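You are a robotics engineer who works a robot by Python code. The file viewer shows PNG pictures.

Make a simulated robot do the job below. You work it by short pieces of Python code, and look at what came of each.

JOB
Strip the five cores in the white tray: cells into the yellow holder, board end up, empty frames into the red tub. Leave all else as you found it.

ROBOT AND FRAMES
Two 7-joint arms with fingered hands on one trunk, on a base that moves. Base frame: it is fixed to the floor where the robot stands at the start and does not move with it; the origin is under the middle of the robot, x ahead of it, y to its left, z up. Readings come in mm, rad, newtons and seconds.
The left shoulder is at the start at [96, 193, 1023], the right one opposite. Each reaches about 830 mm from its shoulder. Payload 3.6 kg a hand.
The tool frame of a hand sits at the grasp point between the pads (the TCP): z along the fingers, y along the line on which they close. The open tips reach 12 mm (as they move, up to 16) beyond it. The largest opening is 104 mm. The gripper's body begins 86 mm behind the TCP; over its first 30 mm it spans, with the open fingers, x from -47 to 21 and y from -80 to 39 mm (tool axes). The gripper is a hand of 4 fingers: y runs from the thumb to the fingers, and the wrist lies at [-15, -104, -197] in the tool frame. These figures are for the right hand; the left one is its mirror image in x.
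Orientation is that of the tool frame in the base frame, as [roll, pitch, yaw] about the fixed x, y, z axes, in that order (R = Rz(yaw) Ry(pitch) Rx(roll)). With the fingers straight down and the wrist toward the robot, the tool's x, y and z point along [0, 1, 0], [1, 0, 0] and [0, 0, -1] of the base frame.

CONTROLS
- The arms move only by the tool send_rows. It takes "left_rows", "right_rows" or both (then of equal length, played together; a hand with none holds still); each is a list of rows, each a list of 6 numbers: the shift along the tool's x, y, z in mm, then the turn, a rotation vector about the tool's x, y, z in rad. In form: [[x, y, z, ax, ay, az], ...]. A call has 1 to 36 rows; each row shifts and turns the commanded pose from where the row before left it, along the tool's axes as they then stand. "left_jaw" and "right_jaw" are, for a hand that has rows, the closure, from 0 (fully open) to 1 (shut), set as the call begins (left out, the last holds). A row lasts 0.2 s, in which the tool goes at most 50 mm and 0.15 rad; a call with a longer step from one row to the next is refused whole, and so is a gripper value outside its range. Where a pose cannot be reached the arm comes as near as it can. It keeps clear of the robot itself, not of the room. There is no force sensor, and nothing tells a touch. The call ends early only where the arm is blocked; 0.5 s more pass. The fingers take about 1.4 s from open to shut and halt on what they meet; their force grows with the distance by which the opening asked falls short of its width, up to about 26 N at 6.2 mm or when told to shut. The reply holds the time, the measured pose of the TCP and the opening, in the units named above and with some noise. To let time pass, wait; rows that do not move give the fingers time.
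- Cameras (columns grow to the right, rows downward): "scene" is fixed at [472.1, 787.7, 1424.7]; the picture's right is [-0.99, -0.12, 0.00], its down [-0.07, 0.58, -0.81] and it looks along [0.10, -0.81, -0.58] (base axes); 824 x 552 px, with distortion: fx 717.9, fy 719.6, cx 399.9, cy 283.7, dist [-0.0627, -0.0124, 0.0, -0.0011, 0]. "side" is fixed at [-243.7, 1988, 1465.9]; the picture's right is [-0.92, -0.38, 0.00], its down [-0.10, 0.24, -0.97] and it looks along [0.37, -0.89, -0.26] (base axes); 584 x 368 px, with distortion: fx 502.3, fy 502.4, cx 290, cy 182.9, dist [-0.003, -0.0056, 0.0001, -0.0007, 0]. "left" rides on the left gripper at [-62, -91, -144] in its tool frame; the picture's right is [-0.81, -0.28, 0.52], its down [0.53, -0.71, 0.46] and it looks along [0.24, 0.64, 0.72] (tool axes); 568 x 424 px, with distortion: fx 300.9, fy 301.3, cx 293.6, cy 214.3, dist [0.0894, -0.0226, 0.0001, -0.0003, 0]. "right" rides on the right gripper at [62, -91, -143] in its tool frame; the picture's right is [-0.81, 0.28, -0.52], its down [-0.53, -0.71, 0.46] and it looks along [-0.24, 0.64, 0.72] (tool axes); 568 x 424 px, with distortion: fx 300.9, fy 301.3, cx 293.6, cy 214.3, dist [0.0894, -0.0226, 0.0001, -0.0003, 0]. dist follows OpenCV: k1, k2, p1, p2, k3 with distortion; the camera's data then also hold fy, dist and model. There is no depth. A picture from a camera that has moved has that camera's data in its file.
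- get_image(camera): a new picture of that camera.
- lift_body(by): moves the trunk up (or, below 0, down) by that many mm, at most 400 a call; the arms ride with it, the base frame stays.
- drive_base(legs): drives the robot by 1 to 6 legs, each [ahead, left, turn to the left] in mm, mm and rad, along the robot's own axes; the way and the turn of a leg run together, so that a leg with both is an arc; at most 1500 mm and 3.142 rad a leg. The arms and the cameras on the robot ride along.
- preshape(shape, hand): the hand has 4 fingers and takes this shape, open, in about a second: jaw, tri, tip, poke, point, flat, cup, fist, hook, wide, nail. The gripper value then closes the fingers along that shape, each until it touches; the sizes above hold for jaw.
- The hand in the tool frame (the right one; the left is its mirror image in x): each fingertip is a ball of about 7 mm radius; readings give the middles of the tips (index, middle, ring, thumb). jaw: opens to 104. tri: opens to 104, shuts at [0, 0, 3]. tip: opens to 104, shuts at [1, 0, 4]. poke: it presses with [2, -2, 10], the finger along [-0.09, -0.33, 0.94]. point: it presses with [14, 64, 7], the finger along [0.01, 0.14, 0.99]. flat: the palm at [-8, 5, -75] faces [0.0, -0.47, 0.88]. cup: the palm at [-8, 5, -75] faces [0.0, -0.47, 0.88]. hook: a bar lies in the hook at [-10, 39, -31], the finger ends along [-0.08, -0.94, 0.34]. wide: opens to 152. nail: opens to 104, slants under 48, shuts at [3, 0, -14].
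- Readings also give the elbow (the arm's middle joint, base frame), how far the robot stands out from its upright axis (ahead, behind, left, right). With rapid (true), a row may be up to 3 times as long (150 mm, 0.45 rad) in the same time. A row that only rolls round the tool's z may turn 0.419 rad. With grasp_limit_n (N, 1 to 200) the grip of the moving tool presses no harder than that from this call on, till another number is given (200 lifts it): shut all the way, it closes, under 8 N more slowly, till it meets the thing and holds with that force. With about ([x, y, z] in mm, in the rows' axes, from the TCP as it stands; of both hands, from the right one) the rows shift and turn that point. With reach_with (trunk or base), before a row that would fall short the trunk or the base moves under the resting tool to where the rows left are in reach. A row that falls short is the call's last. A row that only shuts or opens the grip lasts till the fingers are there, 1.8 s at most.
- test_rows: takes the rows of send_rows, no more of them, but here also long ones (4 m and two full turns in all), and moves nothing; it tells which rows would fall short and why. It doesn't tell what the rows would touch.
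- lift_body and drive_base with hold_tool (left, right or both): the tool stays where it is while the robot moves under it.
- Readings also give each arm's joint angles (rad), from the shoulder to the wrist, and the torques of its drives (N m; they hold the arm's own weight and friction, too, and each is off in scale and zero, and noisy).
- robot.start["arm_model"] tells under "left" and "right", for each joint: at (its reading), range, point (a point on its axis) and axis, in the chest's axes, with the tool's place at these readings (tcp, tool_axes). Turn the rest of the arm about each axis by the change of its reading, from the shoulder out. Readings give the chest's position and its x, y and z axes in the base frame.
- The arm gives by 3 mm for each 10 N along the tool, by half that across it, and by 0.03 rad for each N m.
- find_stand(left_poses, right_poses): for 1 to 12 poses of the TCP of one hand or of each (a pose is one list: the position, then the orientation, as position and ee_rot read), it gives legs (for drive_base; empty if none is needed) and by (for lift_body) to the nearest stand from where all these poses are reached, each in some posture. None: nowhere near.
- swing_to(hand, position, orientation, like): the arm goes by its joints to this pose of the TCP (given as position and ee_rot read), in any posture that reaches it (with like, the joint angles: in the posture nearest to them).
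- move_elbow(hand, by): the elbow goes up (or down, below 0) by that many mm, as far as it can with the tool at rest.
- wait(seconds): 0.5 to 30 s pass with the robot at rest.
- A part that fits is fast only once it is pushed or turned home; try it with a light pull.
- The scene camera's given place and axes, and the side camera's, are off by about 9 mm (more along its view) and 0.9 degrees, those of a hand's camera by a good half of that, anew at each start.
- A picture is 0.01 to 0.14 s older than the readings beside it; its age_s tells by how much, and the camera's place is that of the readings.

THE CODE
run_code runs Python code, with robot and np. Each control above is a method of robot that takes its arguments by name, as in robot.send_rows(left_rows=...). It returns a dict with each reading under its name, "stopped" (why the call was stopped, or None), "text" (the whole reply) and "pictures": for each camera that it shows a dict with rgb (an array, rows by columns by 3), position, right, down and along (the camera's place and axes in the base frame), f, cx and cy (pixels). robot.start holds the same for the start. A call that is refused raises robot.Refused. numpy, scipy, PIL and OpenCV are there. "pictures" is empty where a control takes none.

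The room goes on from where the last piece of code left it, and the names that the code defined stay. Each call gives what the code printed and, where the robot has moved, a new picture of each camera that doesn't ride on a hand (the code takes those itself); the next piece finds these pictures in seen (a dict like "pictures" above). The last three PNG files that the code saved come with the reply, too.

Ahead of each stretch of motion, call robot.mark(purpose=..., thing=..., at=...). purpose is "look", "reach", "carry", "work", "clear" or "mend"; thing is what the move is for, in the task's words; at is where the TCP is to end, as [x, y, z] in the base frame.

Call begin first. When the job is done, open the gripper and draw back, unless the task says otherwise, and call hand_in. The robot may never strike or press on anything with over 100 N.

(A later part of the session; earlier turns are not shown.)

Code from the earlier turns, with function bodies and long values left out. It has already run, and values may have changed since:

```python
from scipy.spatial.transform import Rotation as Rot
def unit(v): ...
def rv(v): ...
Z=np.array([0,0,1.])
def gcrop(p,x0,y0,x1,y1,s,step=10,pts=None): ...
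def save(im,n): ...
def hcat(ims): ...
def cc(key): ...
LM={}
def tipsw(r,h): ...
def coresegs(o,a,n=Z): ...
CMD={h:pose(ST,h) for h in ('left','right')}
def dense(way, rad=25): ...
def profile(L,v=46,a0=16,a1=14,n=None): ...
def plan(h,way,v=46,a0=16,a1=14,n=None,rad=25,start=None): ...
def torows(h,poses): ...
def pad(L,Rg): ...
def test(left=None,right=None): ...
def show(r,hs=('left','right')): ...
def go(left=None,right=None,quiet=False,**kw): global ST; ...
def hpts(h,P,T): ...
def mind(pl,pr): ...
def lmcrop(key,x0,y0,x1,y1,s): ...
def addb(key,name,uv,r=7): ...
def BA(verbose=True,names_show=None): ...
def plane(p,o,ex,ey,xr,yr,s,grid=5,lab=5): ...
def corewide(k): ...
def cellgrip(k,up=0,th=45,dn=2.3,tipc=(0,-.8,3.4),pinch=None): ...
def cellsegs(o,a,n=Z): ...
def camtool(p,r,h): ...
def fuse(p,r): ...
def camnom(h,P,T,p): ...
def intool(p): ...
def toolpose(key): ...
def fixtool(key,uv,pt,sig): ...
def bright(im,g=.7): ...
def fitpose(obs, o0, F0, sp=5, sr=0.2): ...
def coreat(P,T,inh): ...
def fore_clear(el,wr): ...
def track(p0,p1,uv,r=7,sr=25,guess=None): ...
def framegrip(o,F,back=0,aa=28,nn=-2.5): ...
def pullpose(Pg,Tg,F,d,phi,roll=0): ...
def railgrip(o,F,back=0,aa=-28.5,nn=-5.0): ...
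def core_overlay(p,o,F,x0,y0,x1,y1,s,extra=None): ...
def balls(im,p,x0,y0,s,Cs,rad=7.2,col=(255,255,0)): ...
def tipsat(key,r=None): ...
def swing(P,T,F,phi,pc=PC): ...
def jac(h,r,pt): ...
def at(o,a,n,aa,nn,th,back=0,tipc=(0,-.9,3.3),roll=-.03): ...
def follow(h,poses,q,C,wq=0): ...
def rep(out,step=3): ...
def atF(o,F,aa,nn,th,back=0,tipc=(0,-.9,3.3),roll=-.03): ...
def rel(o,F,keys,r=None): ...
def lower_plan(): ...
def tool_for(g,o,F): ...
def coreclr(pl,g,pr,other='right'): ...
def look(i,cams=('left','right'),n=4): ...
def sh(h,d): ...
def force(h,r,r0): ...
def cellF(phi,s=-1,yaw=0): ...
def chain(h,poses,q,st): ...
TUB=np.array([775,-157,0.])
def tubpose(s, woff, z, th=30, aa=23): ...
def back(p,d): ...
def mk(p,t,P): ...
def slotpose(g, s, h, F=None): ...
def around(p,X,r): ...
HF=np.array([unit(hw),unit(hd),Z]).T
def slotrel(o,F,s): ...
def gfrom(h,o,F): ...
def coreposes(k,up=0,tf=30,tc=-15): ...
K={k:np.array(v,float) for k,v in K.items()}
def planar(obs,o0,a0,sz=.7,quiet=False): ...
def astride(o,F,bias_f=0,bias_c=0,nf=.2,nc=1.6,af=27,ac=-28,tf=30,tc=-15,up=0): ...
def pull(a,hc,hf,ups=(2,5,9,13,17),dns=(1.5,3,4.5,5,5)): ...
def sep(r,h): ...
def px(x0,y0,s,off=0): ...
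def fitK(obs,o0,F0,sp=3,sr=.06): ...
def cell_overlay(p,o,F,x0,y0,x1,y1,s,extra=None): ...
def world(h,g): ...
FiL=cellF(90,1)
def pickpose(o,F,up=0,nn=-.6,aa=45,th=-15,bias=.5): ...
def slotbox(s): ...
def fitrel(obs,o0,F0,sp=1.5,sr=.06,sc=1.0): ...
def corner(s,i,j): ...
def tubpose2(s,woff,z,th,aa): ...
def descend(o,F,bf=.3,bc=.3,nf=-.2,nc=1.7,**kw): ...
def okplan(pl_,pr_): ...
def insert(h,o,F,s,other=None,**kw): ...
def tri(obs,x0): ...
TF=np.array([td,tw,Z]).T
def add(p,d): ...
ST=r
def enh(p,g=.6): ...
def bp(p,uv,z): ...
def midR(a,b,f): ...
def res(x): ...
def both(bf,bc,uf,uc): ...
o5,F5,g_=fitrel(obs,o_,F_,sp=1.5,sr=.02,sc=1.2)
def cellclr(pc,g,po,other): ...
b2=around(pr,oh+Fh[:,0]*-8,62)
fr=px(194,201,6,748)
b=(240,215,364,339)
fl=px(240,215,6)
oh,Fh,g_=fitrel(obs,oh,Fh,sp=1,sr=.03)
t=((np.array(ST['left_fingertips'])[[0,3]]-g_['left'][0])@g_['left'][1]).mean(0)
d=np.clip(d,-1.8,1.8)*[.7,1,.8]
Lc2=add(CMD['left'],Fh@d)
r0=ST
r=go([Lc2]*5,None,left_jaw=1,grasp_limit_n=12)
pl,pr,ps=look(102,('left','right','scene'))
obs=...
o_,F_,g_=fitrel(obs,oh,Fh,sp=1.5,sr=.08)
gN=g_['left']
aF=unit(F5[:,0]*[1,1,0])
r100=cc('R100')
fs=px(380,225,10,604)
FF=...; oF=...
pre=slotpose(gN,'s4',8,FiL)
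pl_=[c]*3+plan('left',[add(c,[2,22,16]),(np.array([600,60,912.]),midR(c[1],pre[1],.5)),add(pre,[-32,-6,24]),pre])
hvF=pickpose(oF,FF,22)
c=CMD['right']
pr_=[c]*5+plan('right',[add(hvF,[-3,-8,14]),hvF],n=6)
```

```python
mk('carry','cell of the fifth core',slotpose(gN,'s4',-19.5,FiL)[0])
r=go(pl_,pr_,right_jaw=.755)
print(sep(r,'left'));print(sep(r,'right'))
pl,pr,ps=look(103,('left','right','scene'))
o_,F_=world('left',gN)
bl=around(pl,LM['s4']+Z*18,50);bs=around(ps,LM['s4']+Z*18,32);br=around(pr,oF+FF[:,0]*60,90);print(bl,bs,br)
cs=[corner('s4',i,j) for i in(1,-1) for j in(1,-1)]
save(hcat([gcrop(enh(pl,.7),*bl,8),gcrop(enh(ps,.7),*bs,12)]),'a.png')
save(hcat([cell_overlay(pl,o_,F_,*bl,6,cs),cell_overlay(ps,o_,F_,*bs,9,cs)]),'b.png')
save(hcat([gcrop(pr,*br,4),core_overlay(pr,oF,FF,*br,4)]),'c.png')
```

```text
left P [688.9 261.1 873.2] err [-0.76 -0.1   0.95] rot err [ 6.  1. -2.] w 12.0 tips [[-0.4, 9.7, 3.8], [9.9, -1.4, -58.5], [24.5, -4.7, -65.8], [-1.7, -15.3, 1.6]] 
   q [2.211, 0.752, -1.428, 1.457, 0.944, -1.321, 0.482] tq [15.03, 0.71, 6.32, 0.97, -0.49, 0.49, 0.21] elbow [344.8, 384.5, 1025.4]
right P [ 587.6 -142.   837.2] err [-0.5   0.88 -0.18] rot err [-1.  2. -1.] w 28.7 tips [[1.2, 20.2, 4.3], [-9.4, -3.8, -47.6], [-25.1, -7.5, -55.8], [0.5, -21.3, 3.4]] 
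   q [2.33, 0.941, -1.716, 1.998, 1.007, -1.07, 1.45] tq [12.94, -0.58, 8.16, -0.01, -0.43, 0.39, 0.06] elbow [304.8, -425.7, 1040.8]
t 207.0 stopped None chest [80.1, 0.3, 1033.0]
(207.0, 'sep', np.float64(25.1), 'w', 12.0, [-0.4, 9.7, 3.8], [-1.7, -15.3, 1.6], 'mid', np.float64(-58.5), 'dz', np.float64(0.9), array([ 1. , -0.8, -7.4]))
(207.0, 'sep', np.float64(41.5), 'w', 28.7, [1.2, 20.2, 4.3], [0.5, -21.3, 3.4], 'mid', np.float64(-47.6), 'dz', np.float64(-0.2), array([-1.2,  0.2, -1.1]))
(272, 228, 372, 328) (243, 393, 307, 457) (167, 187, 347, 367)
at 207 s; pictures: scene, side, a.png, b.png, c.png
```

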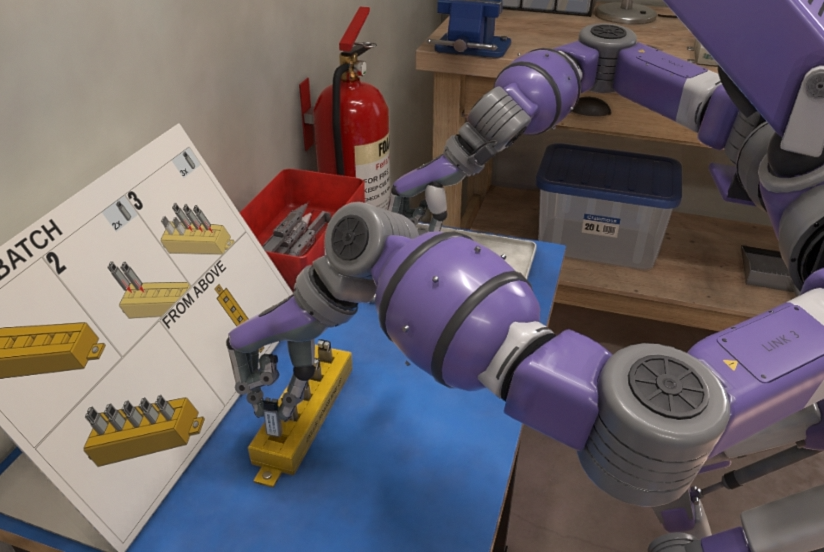

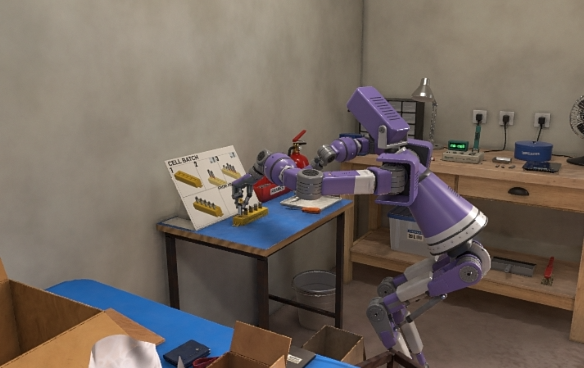

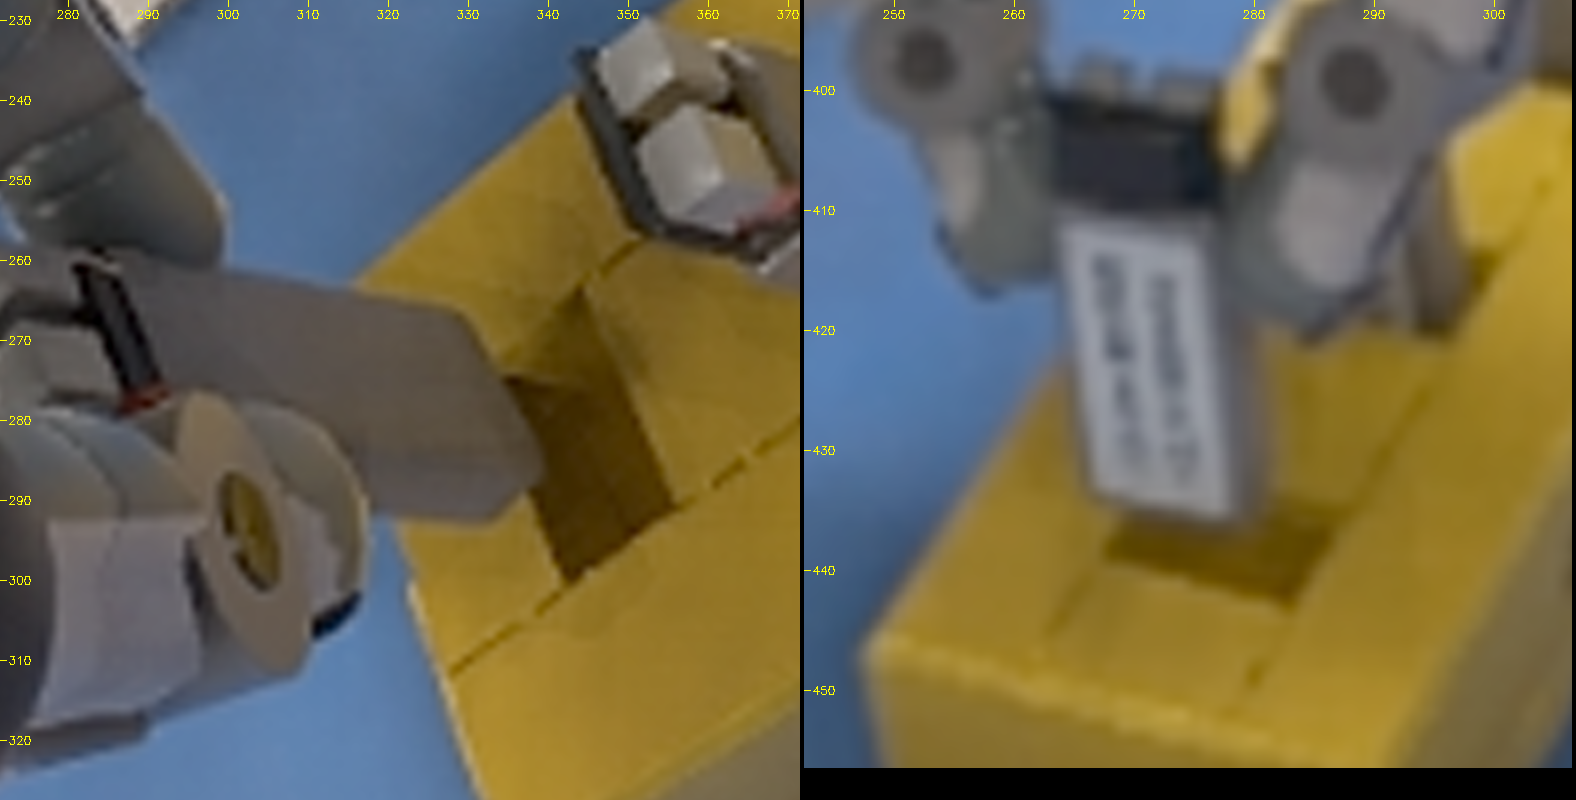

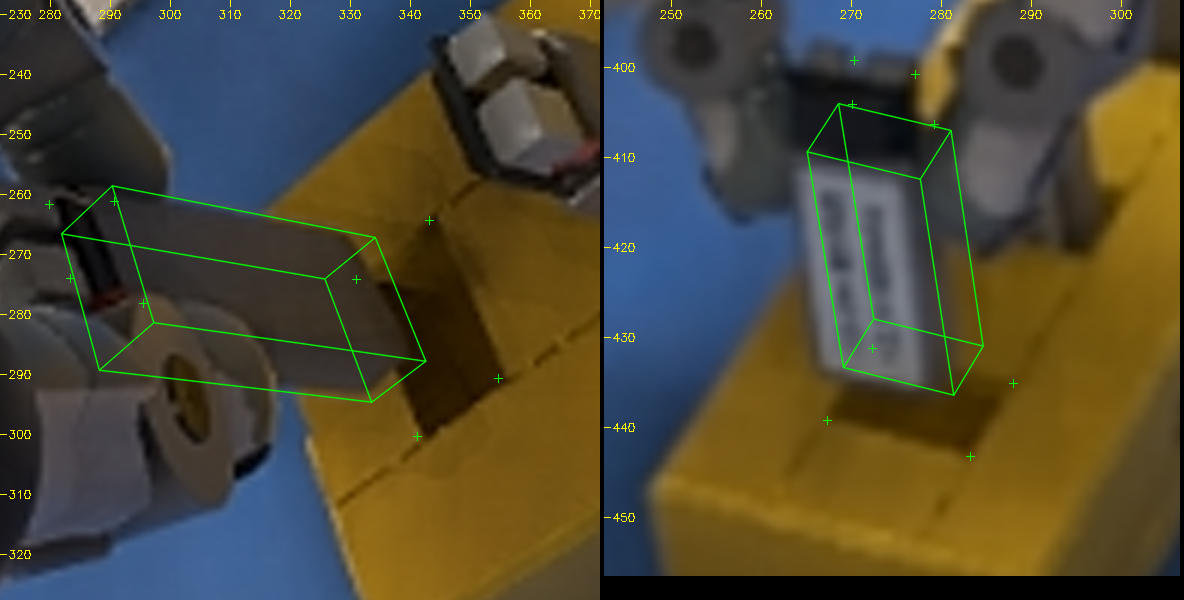

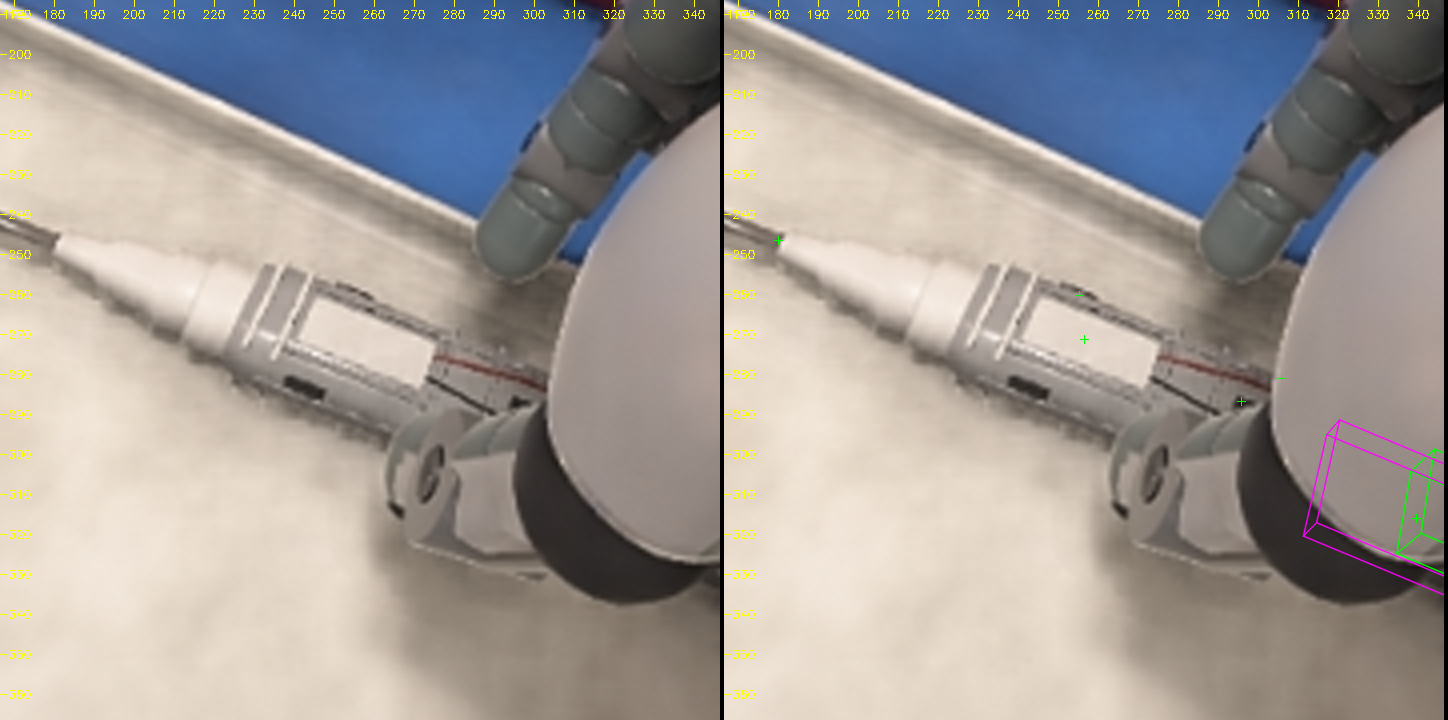

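```python
fl=px(272,228,8);fs=px(243,393,12,804)
obs=[('L103','red',fl(164,393)),('L103','white',fl(122,265)),('L103','tm',fl(463,308)),('L103','tp',fl(546,470)),('L103','bp',fl(490,523)),
('L103',corner('s4',-1,1),fl(583,286)),('L103',corner('s4',-1,-1),fl(680,508)),('L103',corner('s4',1,-1),fl(568,585)),
('S103','bm',fs(1090,512)),('S103','bp',fs(1245,537)),('S103','sm',fs(1052,208)),('S103','sp',fs(1220,230)),
('S103',corner('s4',1,1),fs(1098,558)),('S103',corner('s4',1,-1),fs(1295,605)),('S103',corner('s4',-1,-1),fs(1342,508))]
o_,F_,g_=fitrel(obs,o_,F_,sp=2,sr=.06,sc=1.5)
print('foot',((o_+F_@[-37,0,.4]-LM['s4'])@HF).round(1),'tilt',np.degrees(Rot.from_matrix(F_@FiL.T).as_rotvec()@HF).round(1))
frr=px(167,187,4)
oF2,FF2=planar([(pr,'lb',frr(362,342)),(pr,'nose',frr(56,243)),(pr,'chip',frr(522,403))],oF,FF[:,0],.01);print(((oF2-oF)@FF).round(1))
```

```text
res [ 0.9 -0.  -0.1  0.1  0.5  0.7  0.  -0.8 -1.1  0.3  0.1  0.6 -0.3 -0.5  0.  -0.2  0.5 -0.9  0.  -0.8  0.3  0.4 -0.9  0.7  0.2  0.1 -0.4  0.2  0.5  0.2] shifts [ 1.9  2.  -1.7 -0.1 -0.  -0. ] moved [ 0.8 -1.  -2. ] [ 6.  -0.5  1.2]
left tips in thing [[-5.6, -11.9, 1.3], [-3.3, 13.1, 1.6]] true-cmd [2.1 2.8 0.3]
foot [1.8 2.4 8.8] tilt [ 0.5 -1.2  6. ]
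res [ 0.3 -0.1 -0.   0.1 -0.3  0.1] o [ 583.9  -187.38  812.6 ] a [0.12 0.99 0.  ]
[-0.6 -0.8  0. ]
at 207 s; pictures: none, as the robot has not moved
```

```python
gq=gfrom('left',o_,F_);p3=slotpose(gq,'s4',3,FiL)
c=CMD['left'];m=((c[0]+p3[0])/2,midR(c[1],p3[1],.5))
oF,FF=oF2,FF2
pr_=[pickpose(oF,FF,u,bias=1.0) for u in (13,4,0)]
print(okplan([m,p3,p3],pr_))
r0=ST
r=go([m,p3,p3],pr_)
print(force('right',r,r0).round(1))
pl,pr,ps=look(104,('left','right','scene'))
save(hcat([gcrop(enh(pl,.7),*bl,8),gcrop(enh(ps,.7),*bs,12)]),'a.png')
save(hcat([gcrop(pr,*br,4),core_overlay(pr,oF,FF,*br,4)]),'c.png')
```

```text
[('left', np.float64(0.0), np.float64(0.71), 231), ('right', np.float64(0.0), np.float64(0.52), 198)]
True
left P [687.9 258.1 867.5] err [ 0.11 -1.32  1.02] rot err [-2. -1. -2.] w 11.7 tips [[-0.5, 9.8, 3.8], [9.9, -1.4, -58.5], [24.5, -4.7, -65.8], [0.5, -14.7, 1.4]] 
   q [2.217, 0.777, -1.443, 1.464, 1.016, -1.253, 0.382] tq [14.65, 0.6, 6.44, 0.57, -0.39, 0.42, 0.18] elbow [338.6, 393.4, 1022.9]
right P [ 587.6 -142.9  816.8] err [-0.49  0.57  1.42] rot err [-1.  1. -6.] w 28.9 tips [[1.2, 20.2, 4.3], [-9.4, -3.8, -47.6], [-25.1, -7.5, -55.8], [0.5, -21.3, 3.4]] 
   q [2.285, 0.939, -1.724, 1.997, 0.955, -1.045, 1.473] tq [10.91, -0.74, 6.64, 0.43, -0.35, 0.14, 0.05] elbow [301.7, -425.9, 1031.8]
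t 208.0 stopped None chest [80.2, -0.5, 1032.2]
[ 0.5 -0.4  3.7]
at 208 s; pictures: scene, side, a.png, c.png
```

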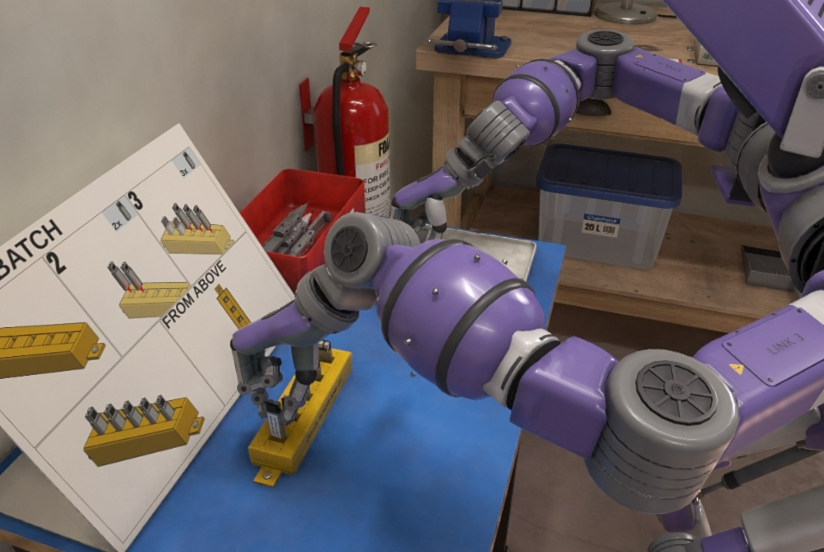

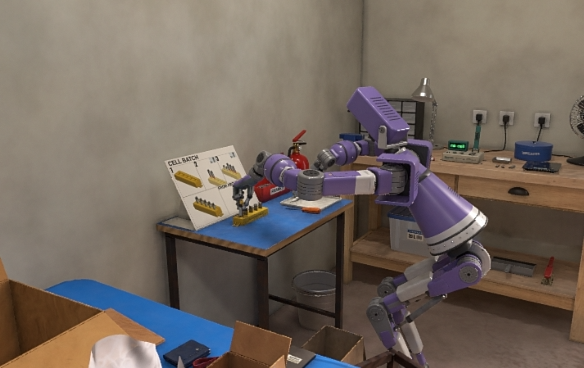

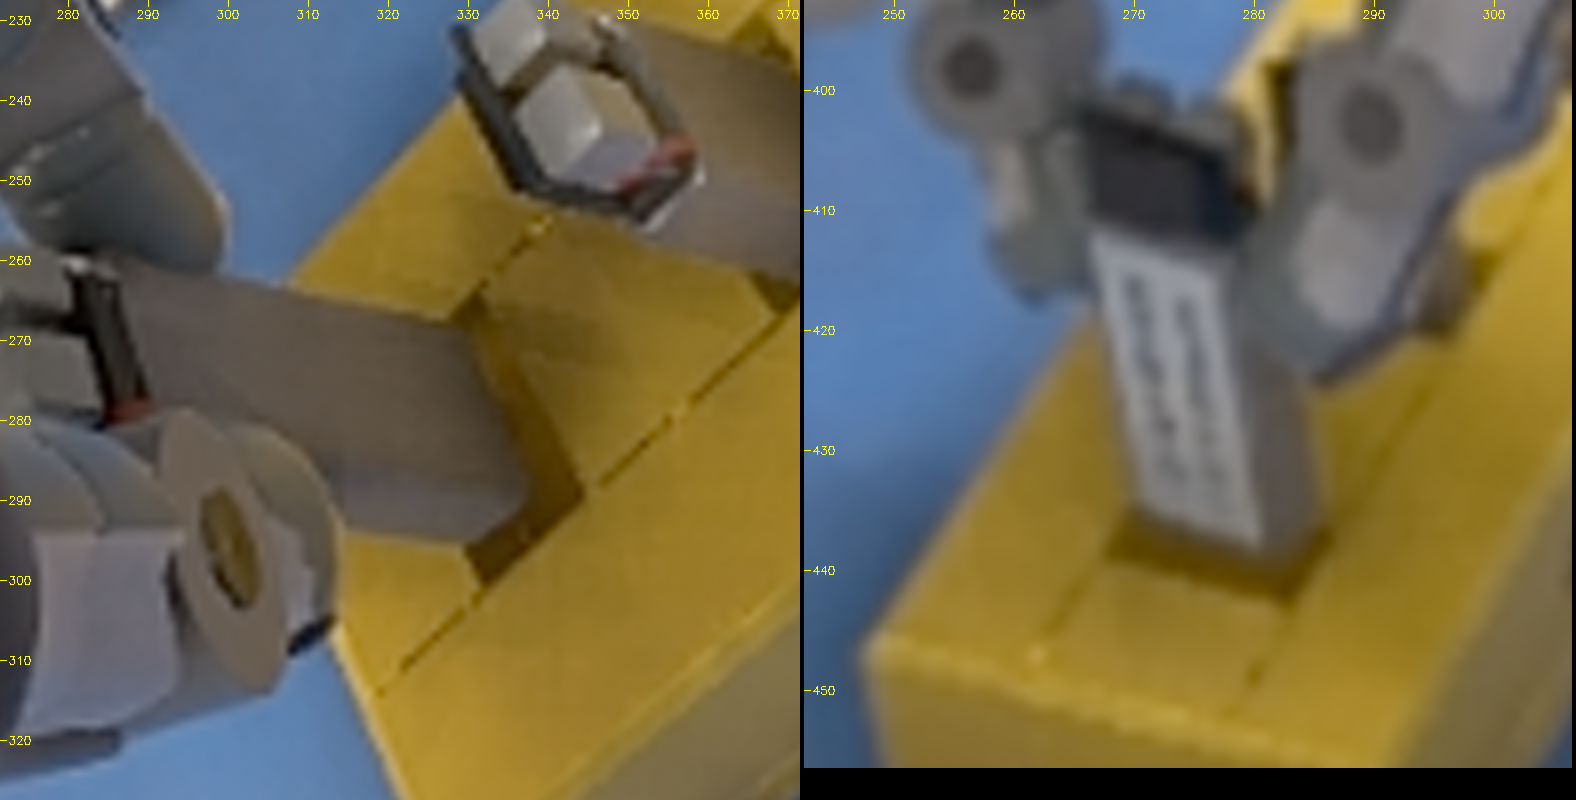

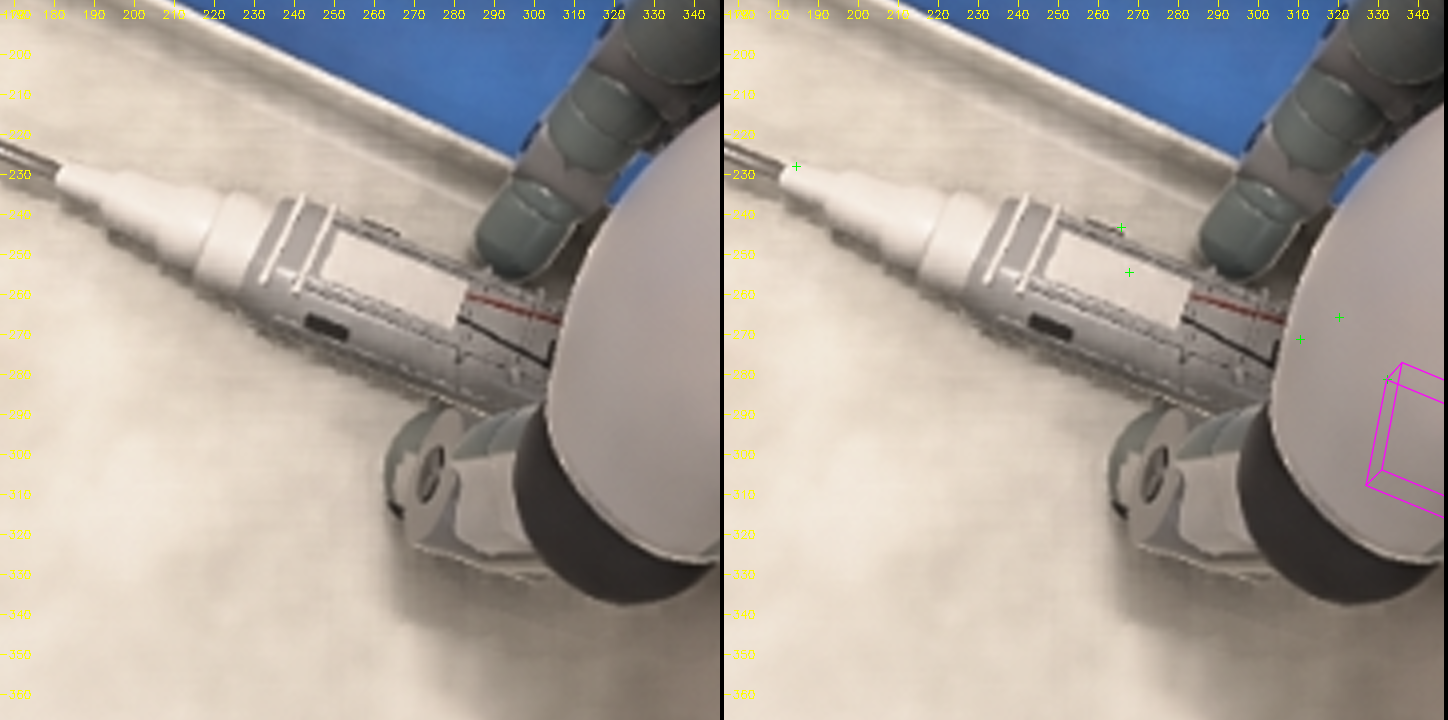

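```python
obs=[('L104','red',fl(149,404)),('L104','white',fl(113,272)),('L104','tm',fl(466,322)),('L104','tp',fl(534,490)),('L104','bp',fl(472,546)),
('L104',corner('s4',-1,1),fl(478,290)),('L104',corner('s4',-1,-1),fl(587,490)),('L104',corner('s4',1,-1),fl(486,589)),
('S104','bm',fs(1133,520)),('S104','bp',fs(1274,560)),('S104','sm',fs(1085,212)),('S104','sp',fs(1240,252)),('S104','tp',fs(1328,505)),
('S104',corner('s4',1,1),fs(1098,558)),('S104',corner('s4',1,-1),fs(1295,605))]
o0,F0=world('left',gq)
o_,F_,g_=fitrel(obs,o0,F0,sp=2,sr=.1,sc=1.5)
print('foot',((o_+F_@[-37,0,.4]-LM['s4'])@HF).round(1),'tilt',np.degrees(Rot.from_matrix(F_@FiL.T).as_rotvec()@HF).round(1))
for m in('tm','tp','bm','bp'): print(m,((o_+F_@K[m]-LM['s4'])@HF).round(1))
save(hcat([cell_overlay(enh(pl,.7),o_,F_,*bl,6,cs),cell_overlay(enh(ps,.7),o_,F_,*bs,9,cs)]),'b.png')
```

```text
res [ 0.7 -0.   0.1 -0.3 -0.2  0.8 -0.1 -0.3 -1.  -0.3  0.4  0.3 -0.   0.2 -0.2 -0.3  0.8 -0.6  0.5 -0.5  0.4  1.  -0.7  1.  -0.5 -0.9  0.2  0.1 -0.4  0.1] shifts [ 1.8  2.5 -0.9 -0.1  0.  -0.1] moved [0.5 0.2 1.2] [-3.8 -0.5 -1. ]
left tips in thing [[-6.6, -12.7, 0.8], [-3.9, 11.8, 0.6]] true-cmd [ 2.4  1.2 -0.5]
foot [-0.9 -0.9  3.5] tilt [ 0.5  1.  -3.8]
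tm [ 6.  -5.3  3.3]
tp [-8.3 -4.4  3.6]
bm [6.6 2.7 3.4]
bp [-7.8  3.6  3.6]
at 208 s; pictures: b.png
```

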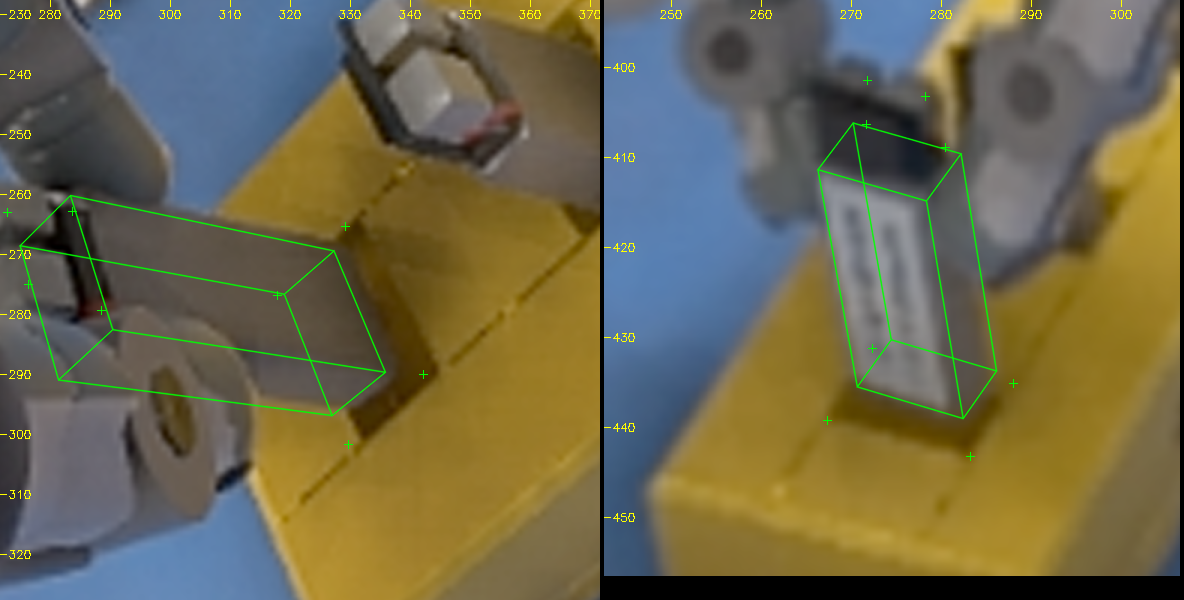

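```python
c=CMD['left'];ft=o_+F_@[-37,0,.4];b_=ft-LM['s4'];Rz=rv([0,0,np.radians(3)])
P1=ft+Rz@(c[0]-ft)-b_*[1,1,0]*.8;T1=Rz@c[1];D=b_[2]+19.5
rows=[(P1-Z*D*f,T1) for f in (.02,.1,.3,.6,.87,1)]
Rq=add(CMD['right'],FF[:,1]*.6+Z*.3);r0=ST
r=go(rows,[Rq]*6,right_jaw=1,grasp_limit_n=12)
print(force('left',r,r0).round(1),sep(r,'left'));print(sep(r,'right'))
pl,pr,ps=look(105,('left','right','scene'))
save(hcat([gcrop(enh(pl,.7),255,215,375,335,6),gcrop(enh(ps,.7),*bs,11)]),'a.png')
save(gcrop(pr,*br,4),'c.png')
```

```text
left P [688.8 259.3 845.1] err [ 0.03 -0.71  1.6 ] rot err [-1. -3. -4.] w 11.7 tips [[-0.5, 9.8, 3.8], [9.9, -1.4, -58.5], [24.5, -4.7, -65.8], [-1.4, -14.2, 2.7]] 
   q [2.175, 0.766, -1.454, 1.464, 0.958, -1.248, 0.457] tq [15.19, 0.56, 6.48, 0.68, -0.4, 0.42, 0.18] elbow [341.5, 389.4, 1013.9]
right P [ 586.2 -142.2  816.4] err [-1.29  1.2   0.72] rot err [-1.  1. -6.] w 18.3 tips [[1.3, 15.0, 4.5], [-8.8, -4.3, -53.4], [-25.4, -6.5, -60.9], [0.7, -14.4, 2.2]] 
   q [2.285, 0.939, -1.724, 1.997, 0.953, -1.045, 1.475] tq [11.69, -0.83, 7.1, -0.01, -0.48, 0.14, 0.07] elbow [303.3, -426.9, 1030.5]
t 209.7 stopped None chest [80.3, -0.4, 1032.1]
[ 0.5  0.1 -0.8] (209.7, 'sep', np.float64(24.0), 'w', 11.7, [-0.5, 9.8, 3.8], [-1.4, -14.2, 2.7], 'mid', np.float64(-58.5), 'dz', np.float64(1.6), array([ 0.5, -0.8, -7.6]))
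(209.7, 'sep', np.float64(29.5), 'w', 18.3, [1.3, 15.0, 4.5], [0.7, -14.4, 2.2], 'mid', np.float64(-53.4), 'dz', np.float64(0.7), array([-2.1, -0.3,  1.9]))
at 210 s; pictures: scene, side, a.png, c.png
```

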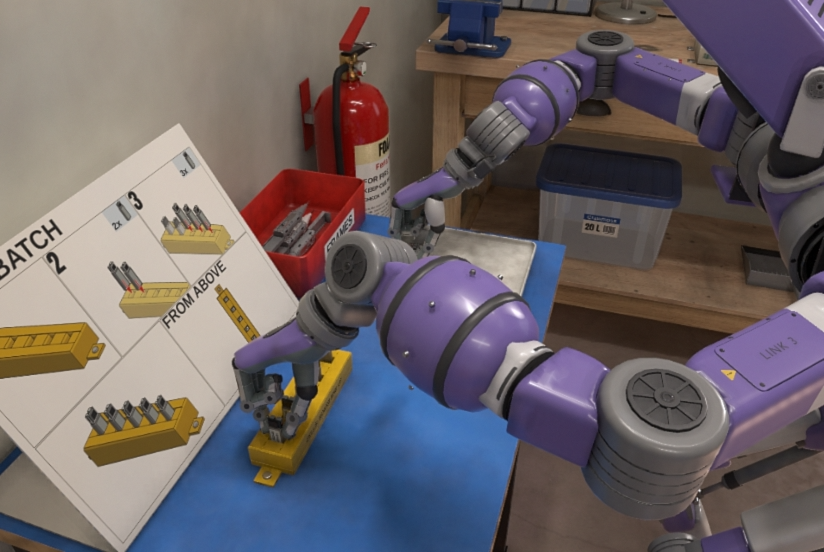

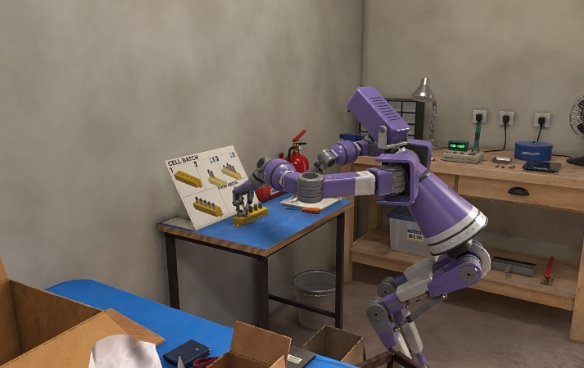

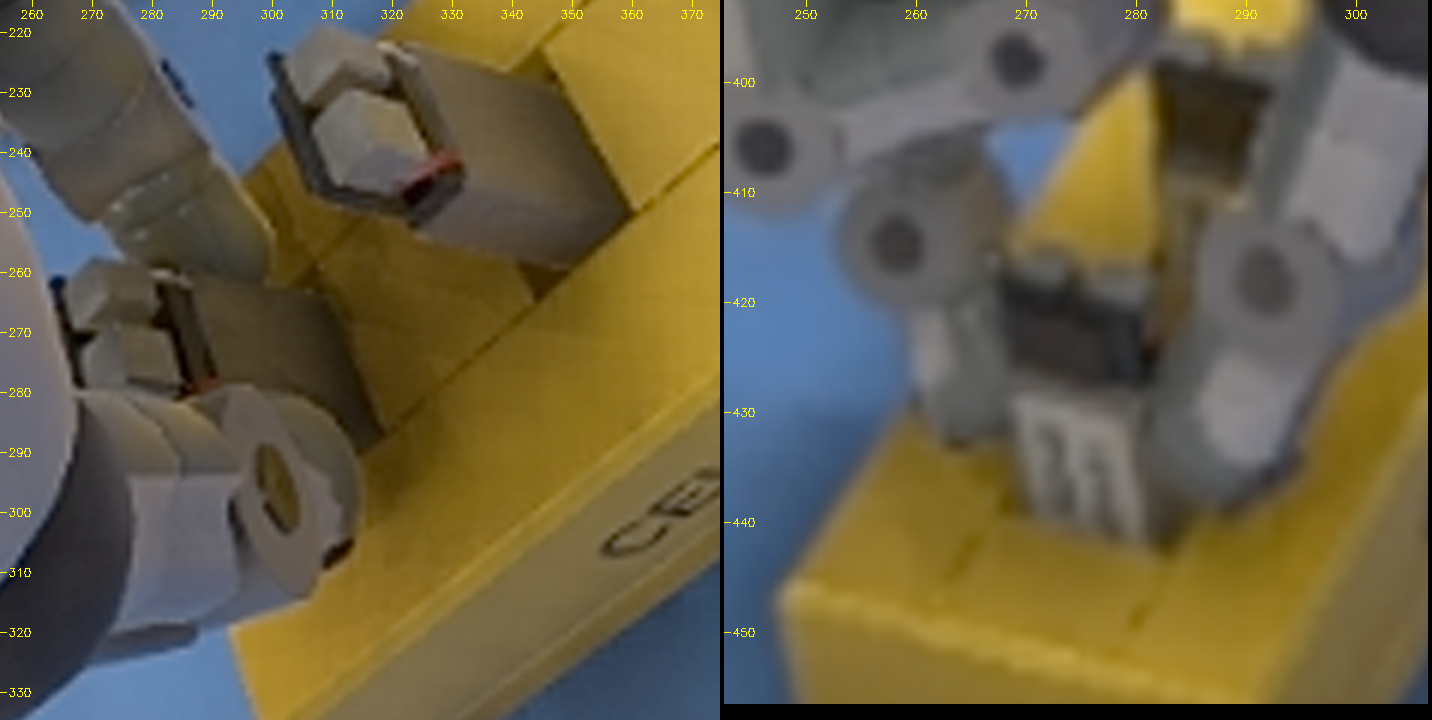

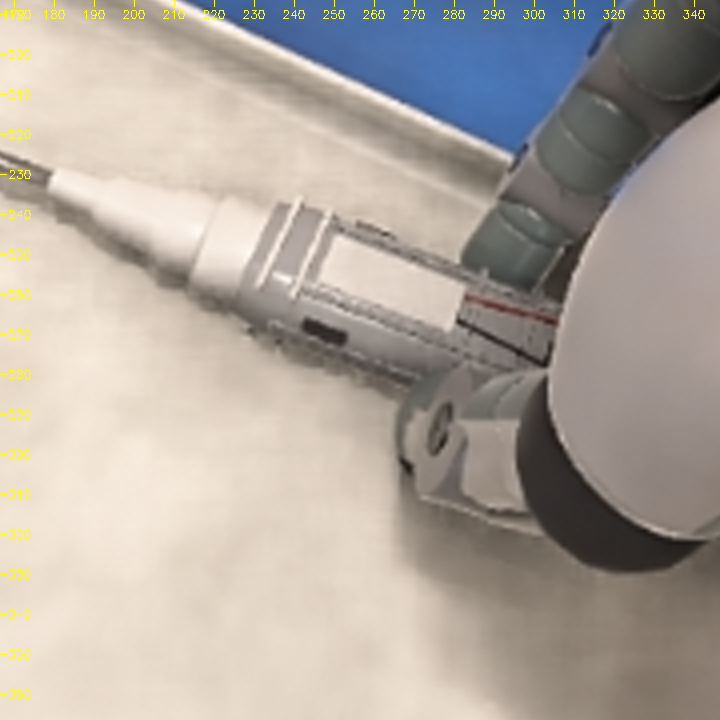

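```python
c=CMD['left'];up=add(c,[-2,4,40])
mk('clear','cell of the fifth core',up[0])
r=go([c]*3+[add(c,[0,0,7]),add(c,[-1,1,23]),up],None,left_jaw=.76)
print(sep(r,'right'))
pl,pr,ps=look(106,('left','right','scene'))
save(hcat([gcrop(enh(pl,.8),235,190,415,370,4),gcrop(enh(ps,.8),240,330,360,470,5)]),'a.png')
save(hcat([gcrop(cc('R100'),215,105,405,165,5),gcrop(ps,260,195,335,265,8)]),'b.png')
```

```text
left P [687.  265.1 886. ] err [0.23 1.09 2.5 ] rot err [-2. -3. -4.] w 24.5 tips [[0.0, 20.2, 4.8], [7.3, -3.6, -47.6], [24.9, -6.7, -55.8], [-0.3, -21.0, 2.8]] 
   q [2.234, 0.77, -1.41, 1.452, 1.007, -1.318, 0.4] tq [15.66, -0.42, 6.35, 0.07, -0.31, 0.33, 0.14] elbow [338.4, 388.8, 1028.5]
t 212.1 stopped None chest [80.2, -0.4, 1032.1]
(212.1, 'sep', np.float64(30.0), 'w', 17.7, [1.3, 15.0, 4.5], [1.1, -15.0, 4.5], 'mid', np.float64(-57.4), 'dz', np.float64(0.7), array([-0.4,  0.6,  1. ]))
at 212 s; pictures: scene, side, a.png, b.png
```

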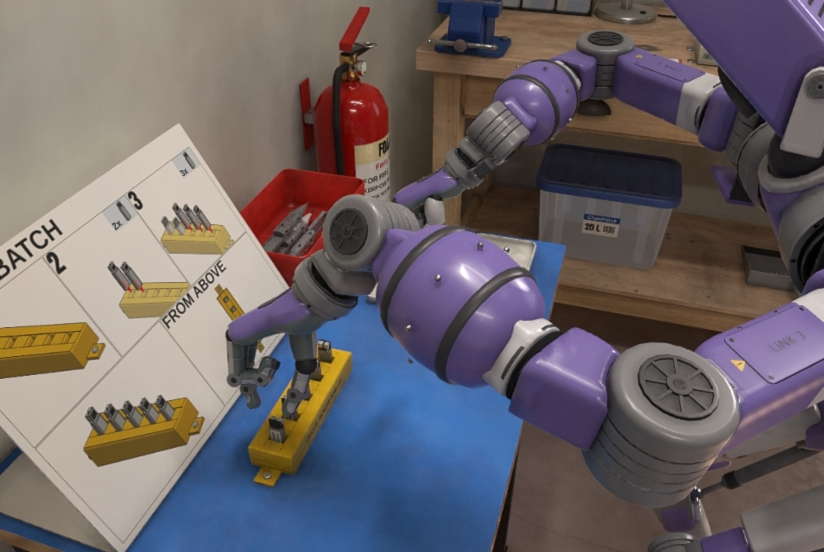

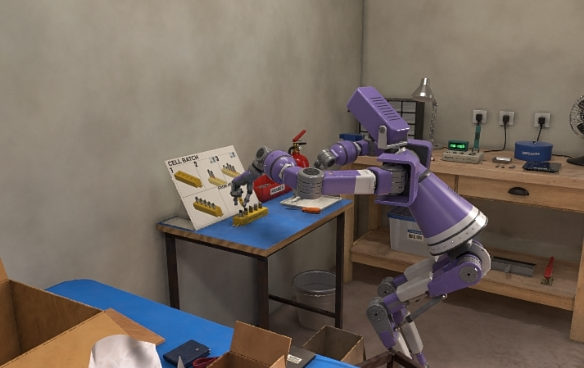

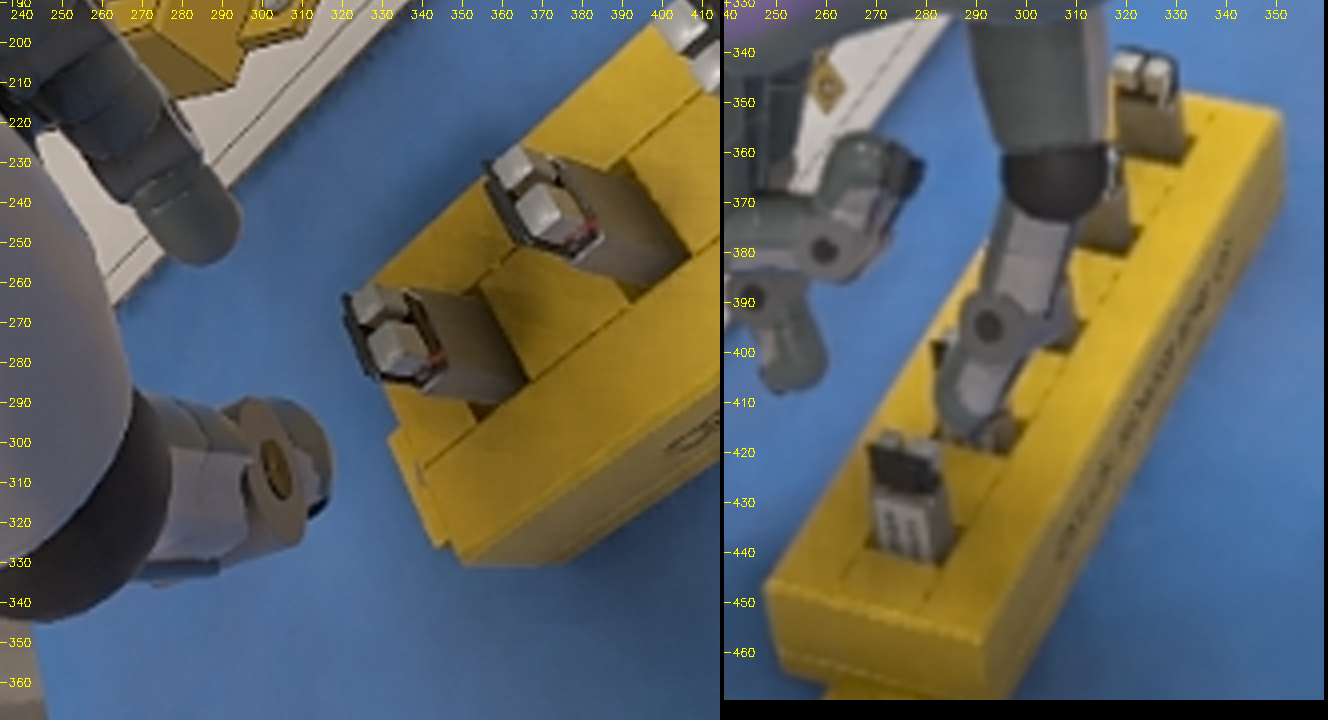

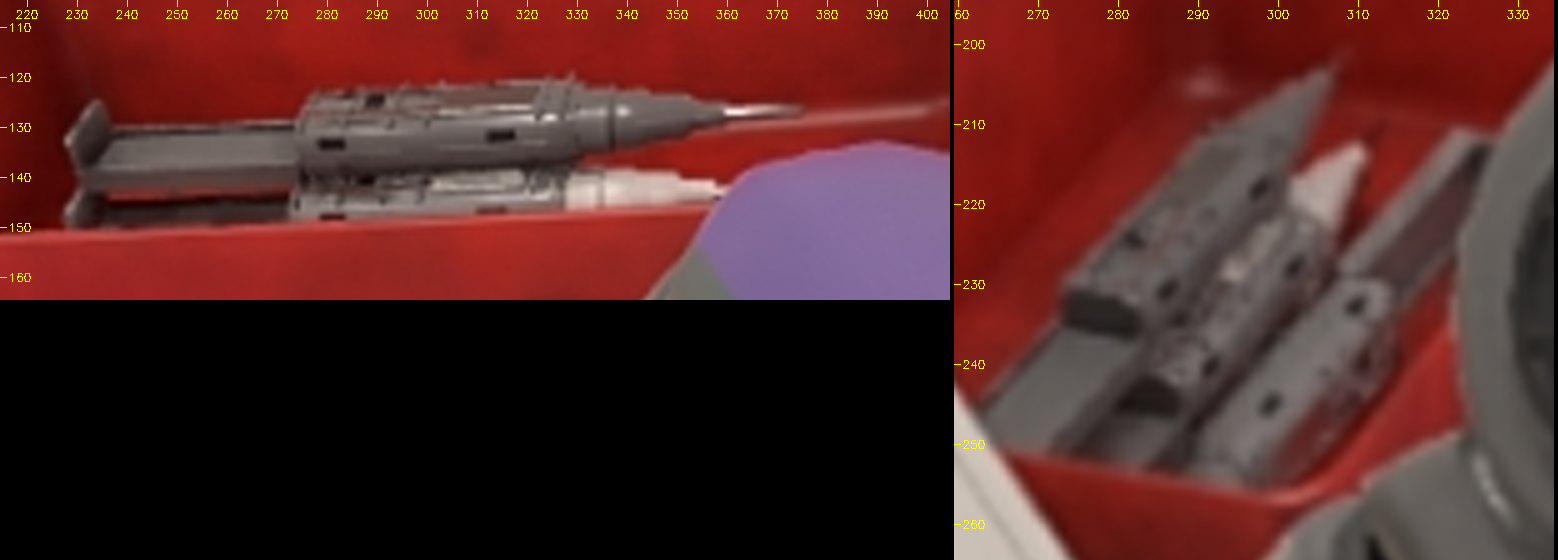

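```python
for nm,u1,u2 in [('D nose',(359,127),(306,203.3)),('D chip',(290,124.5),(282,224.5)),('C nose',(359.5,142),(310.3,213))]:
    X,res=tri([(cc('R100'),u1),(ps,u2)],TUB+Z*830);print(nm,((X-TUB)@TF).round(1),res)
# near rim
for k,uvs in [('R100',[(230,151.5),(340,147.5)]),('L100',[(300,171.5),(340,168)])]:
    for uv in uvs: print(k,((bp(cc(k),uv,873.5)-TUB)@TF).round(1))
for woff,z in [(-20,852),(-22,850),(-16,852),(-24,848)]:
    p=tubpose2(1,woff,z,-15,45);A,ra=hpts('right',*p);Q=(A-TUB)@TF
    print(woff,z,'TCP',((p[0]-TUB)@TF).round(),'rim clr',(np.hypot(Q[:,1]+66,Q[:,2]-873.5)-ra).round())
p=tubpose2(-1,4,838,30,24);A,ra=hpts('right',*p);Q=(A-TUB)@TF;print('C was',(np.hypot(Q[:,1]+66,Q[:,2]-873.5)-ra).round())
p=tubpose2(1,0,833,-15,46);A,ra=hpts('right',*p);Q=(A-TUB)@TF;print('B was',p[0],(np.hypot(Q[:,1]+66,Q[:,2]-873.5)-ra).round())
```

```text
D nose [-69.3  12.  843.4] [ 0.1 -0.5  0.3  0.8]
D chip [ 10.4  18.2 848.6] [ 0. -0.  0.  0.]
C nose [-69.5   6.5 827.4] [-0.   0.1 -0.1 -0.1]
R100 [ 44.  -71.1 873.5]
R100 [-61.4 -72.5 873.5]
L100 [-49.3 -76.8 873.5]
L100 [-91.2 -74.4 873.5]
-20 852 TCP [ -0. -17. 855.] rim clr [ 37.  41.   1.  30.  58. 111. 119.]
-22 850 TCP [ -0. -19. 853.] rim clr [ 36.  39.  -1.  27.  56. 110. 118.]
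-16 852 TCP [ -0. -13. 855.] rim clr [ 41.  45.   3.  32.  58. 110. 118.]
-24 848 TCP [ -0. -21. 851.] rim clr [ 35.  36.  -4.  24.  55. 109. 117.]
C was [ 65.  62.  12.  27.  29.  68. 100.]
B was [ 777.95 -156.93  836.47] [63. 58.  8. 28. 39. 87. 95.]
at 212 s; pictures: none, as the robot has not moved
```

```python
tubR=tubpose2(1,-18,855,-15,45)
P_,T_=toolpose('R106');gF=(T_.T@(oF-P_),T_.T@FF)
c=CMD['right']
pr_=plan('right',[add(c,[-1,0,34]),(np.array([630,-146,918.]),midR(c[1],tubR[1],.6)),add(tubR,[-20,0,60]),add(tubR,[0,0,32]),tubR])
c=CMD['left'];restL=(np.array([520,290,945.]),c[1])
pl_=plan('left',[add(c,[-14,4,18]),restL],n=len(pr_)-2)
print(len(pl_),len(pr_),okplan(pl_,pr_))
for p in pr_:
    o=p[0]+p[1]@gF[0];F=p[1]@gF[1];A=np.array([o+F[:,0]*s_-Z*9 for s_ in (-42,131)]);H_,ra=hpts('right',*p);Q=(H_-TUB)@TF
    print(((A-TUB)@TF).round().tolist(),(np.hypot(Q[:,1]+69,Q[:,2]-873.5)-ra).round().min())
test(pl_,pr_)
```

```text
[('left', np.float64(0.0), np.float64(0.39), 248), ('right', np.float64(0.0), np.float64(0.51), 213)]
7 9 True
[[-106.0, -180.0, 818.0], [67.0, -190.0, 818.0]] 59.0
[[-105.0, -176.0, 846.0], [67.0, -185.0, 846.0]] 58.0
[[-103.0, -155.0, 882.0], [70.0, -162.0, 882.0]] 56.0
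[[-100.0, -126.0, 906.0], [73.0, -130.0, 906.0]] 59.0
[[-96.0, -85.0, 907.0], [77.0, -88.0, 907.0]] 34.0
[[-93.0, -45.0, 907.0], [80.0, -46.0, 907.0]] 35.0
[[-89.0, -17.0, 884.0], [84.0, -18.0, 884.0]] 39.0
[[-88.0, -12.0, 859.0], [85.0, -14.0, 859.0]] 18.0
[[-88.0, -12.0, 847.0], [85.0, -14.0, 847.0]] 6.0
9 rows: every row is in reach
left fingertips at the last pose, as now bent (base frame): [[540.0, 287.0, 942.0], [516.0, 282.0, 993.0], [516.0, 295.0, 1007.0], [500.0, 294.0, 944.0]]
right fingertips at the last pose, as now bent (base frame): [[775.0, -154.0, 856.0], [751.0, -175.0, 912.0], [746.0, -193.0, 915.0], [745.0, -150.0, 856.0]]
at 212 s; pictures: scene, side
```

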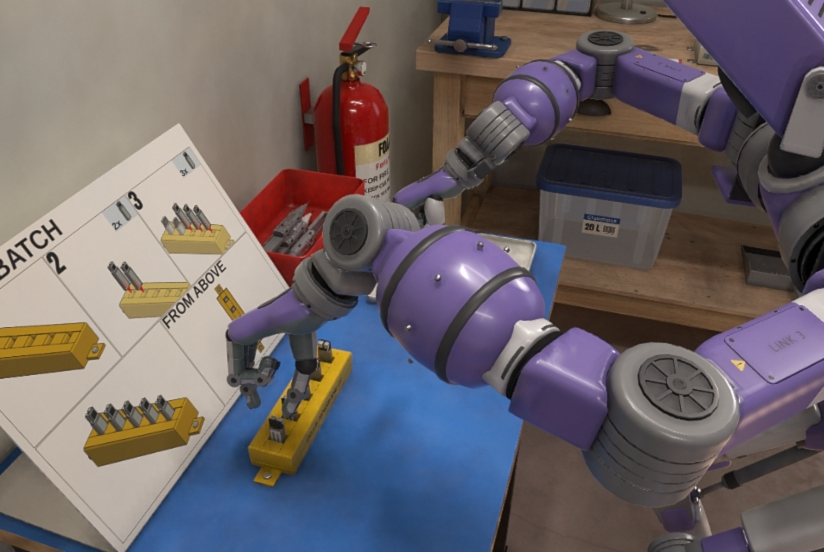

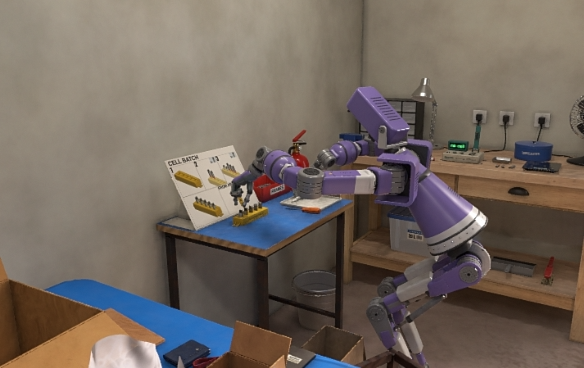

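```python
tubR=tubpose2(1,-19.5,854.5,-15,45)
c=CMD['right']
pr_=plan('right',[add(c,[-1,0,34]),(np.array([630,-146,918.]),midR(c[1],tubR[1],.6)),add(tubR,[-18,0,60]),add(tubR,[1,0,32]),tubR],n=10)
mk('carry','empty frame of the fifth core',tubR[0])
r0=ST
r=go(pl_,pr_,left_jaw=0)
print(sep(r,'right'))
pl,pr,ps=look(107,('left','right','scene'))
save(hcat([gcrop(pr,120,150,500,400,2.4,20),gcrop(ps,230,150,380,300,4)]),'b.png')
```

```text
left P [520.6 288.5 945.5] err [ 0.6 -1.5  0.5] rot err [-3. -2. -2.] w 101.4 tips [[-0.5, 58.0, 2.3], [7.3, -3.6, -47.6], [24.9, -6.7, -55.8], [-0.3, -58.9, 2.3]] 
   q [2.36, 1.18, -1.33, 2.122, 1.176, -1.58, 0.581] tq [9.61, -1.36, 5.88, -0.46, -0.5, 0.31, 0.15] elbow [236.6, 470.9, 1053.4]
right P [ 758.1 -154.7  858.6] err [-0.46 -0.1   0.63] rot err [-1. -2.  1.] w 17.3 tips [[0.0, 15.4, 3.1], [-8.9, -2.5, -58.0], [-25.4, -3.3, -66.0], [0.7, -15.7, 2.6]] 
   q [2.279, 0.536, -1.628, 1.091, 1.297, -0.929, 0.927] tq [19.53, -0.84, 7.39, -0.23, -0.12, 0.53, 0.05] elbow [378.0, -325.2, 1040.5]
t 215.2 stopped None chest [79.9, -0.7, 1033.8]
(215.2, 'sep', np.float64(31.1), 'w', 17.3, [0.0, 15.4, 3.1], [0.7, -15.7, 2.6], 'mid', np.float64(-58.0), 'dz', np.float64(0.6), array([ 3.1,  1.6, -9.4]))
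at 215 s; pictures: scene, side, b.png
```

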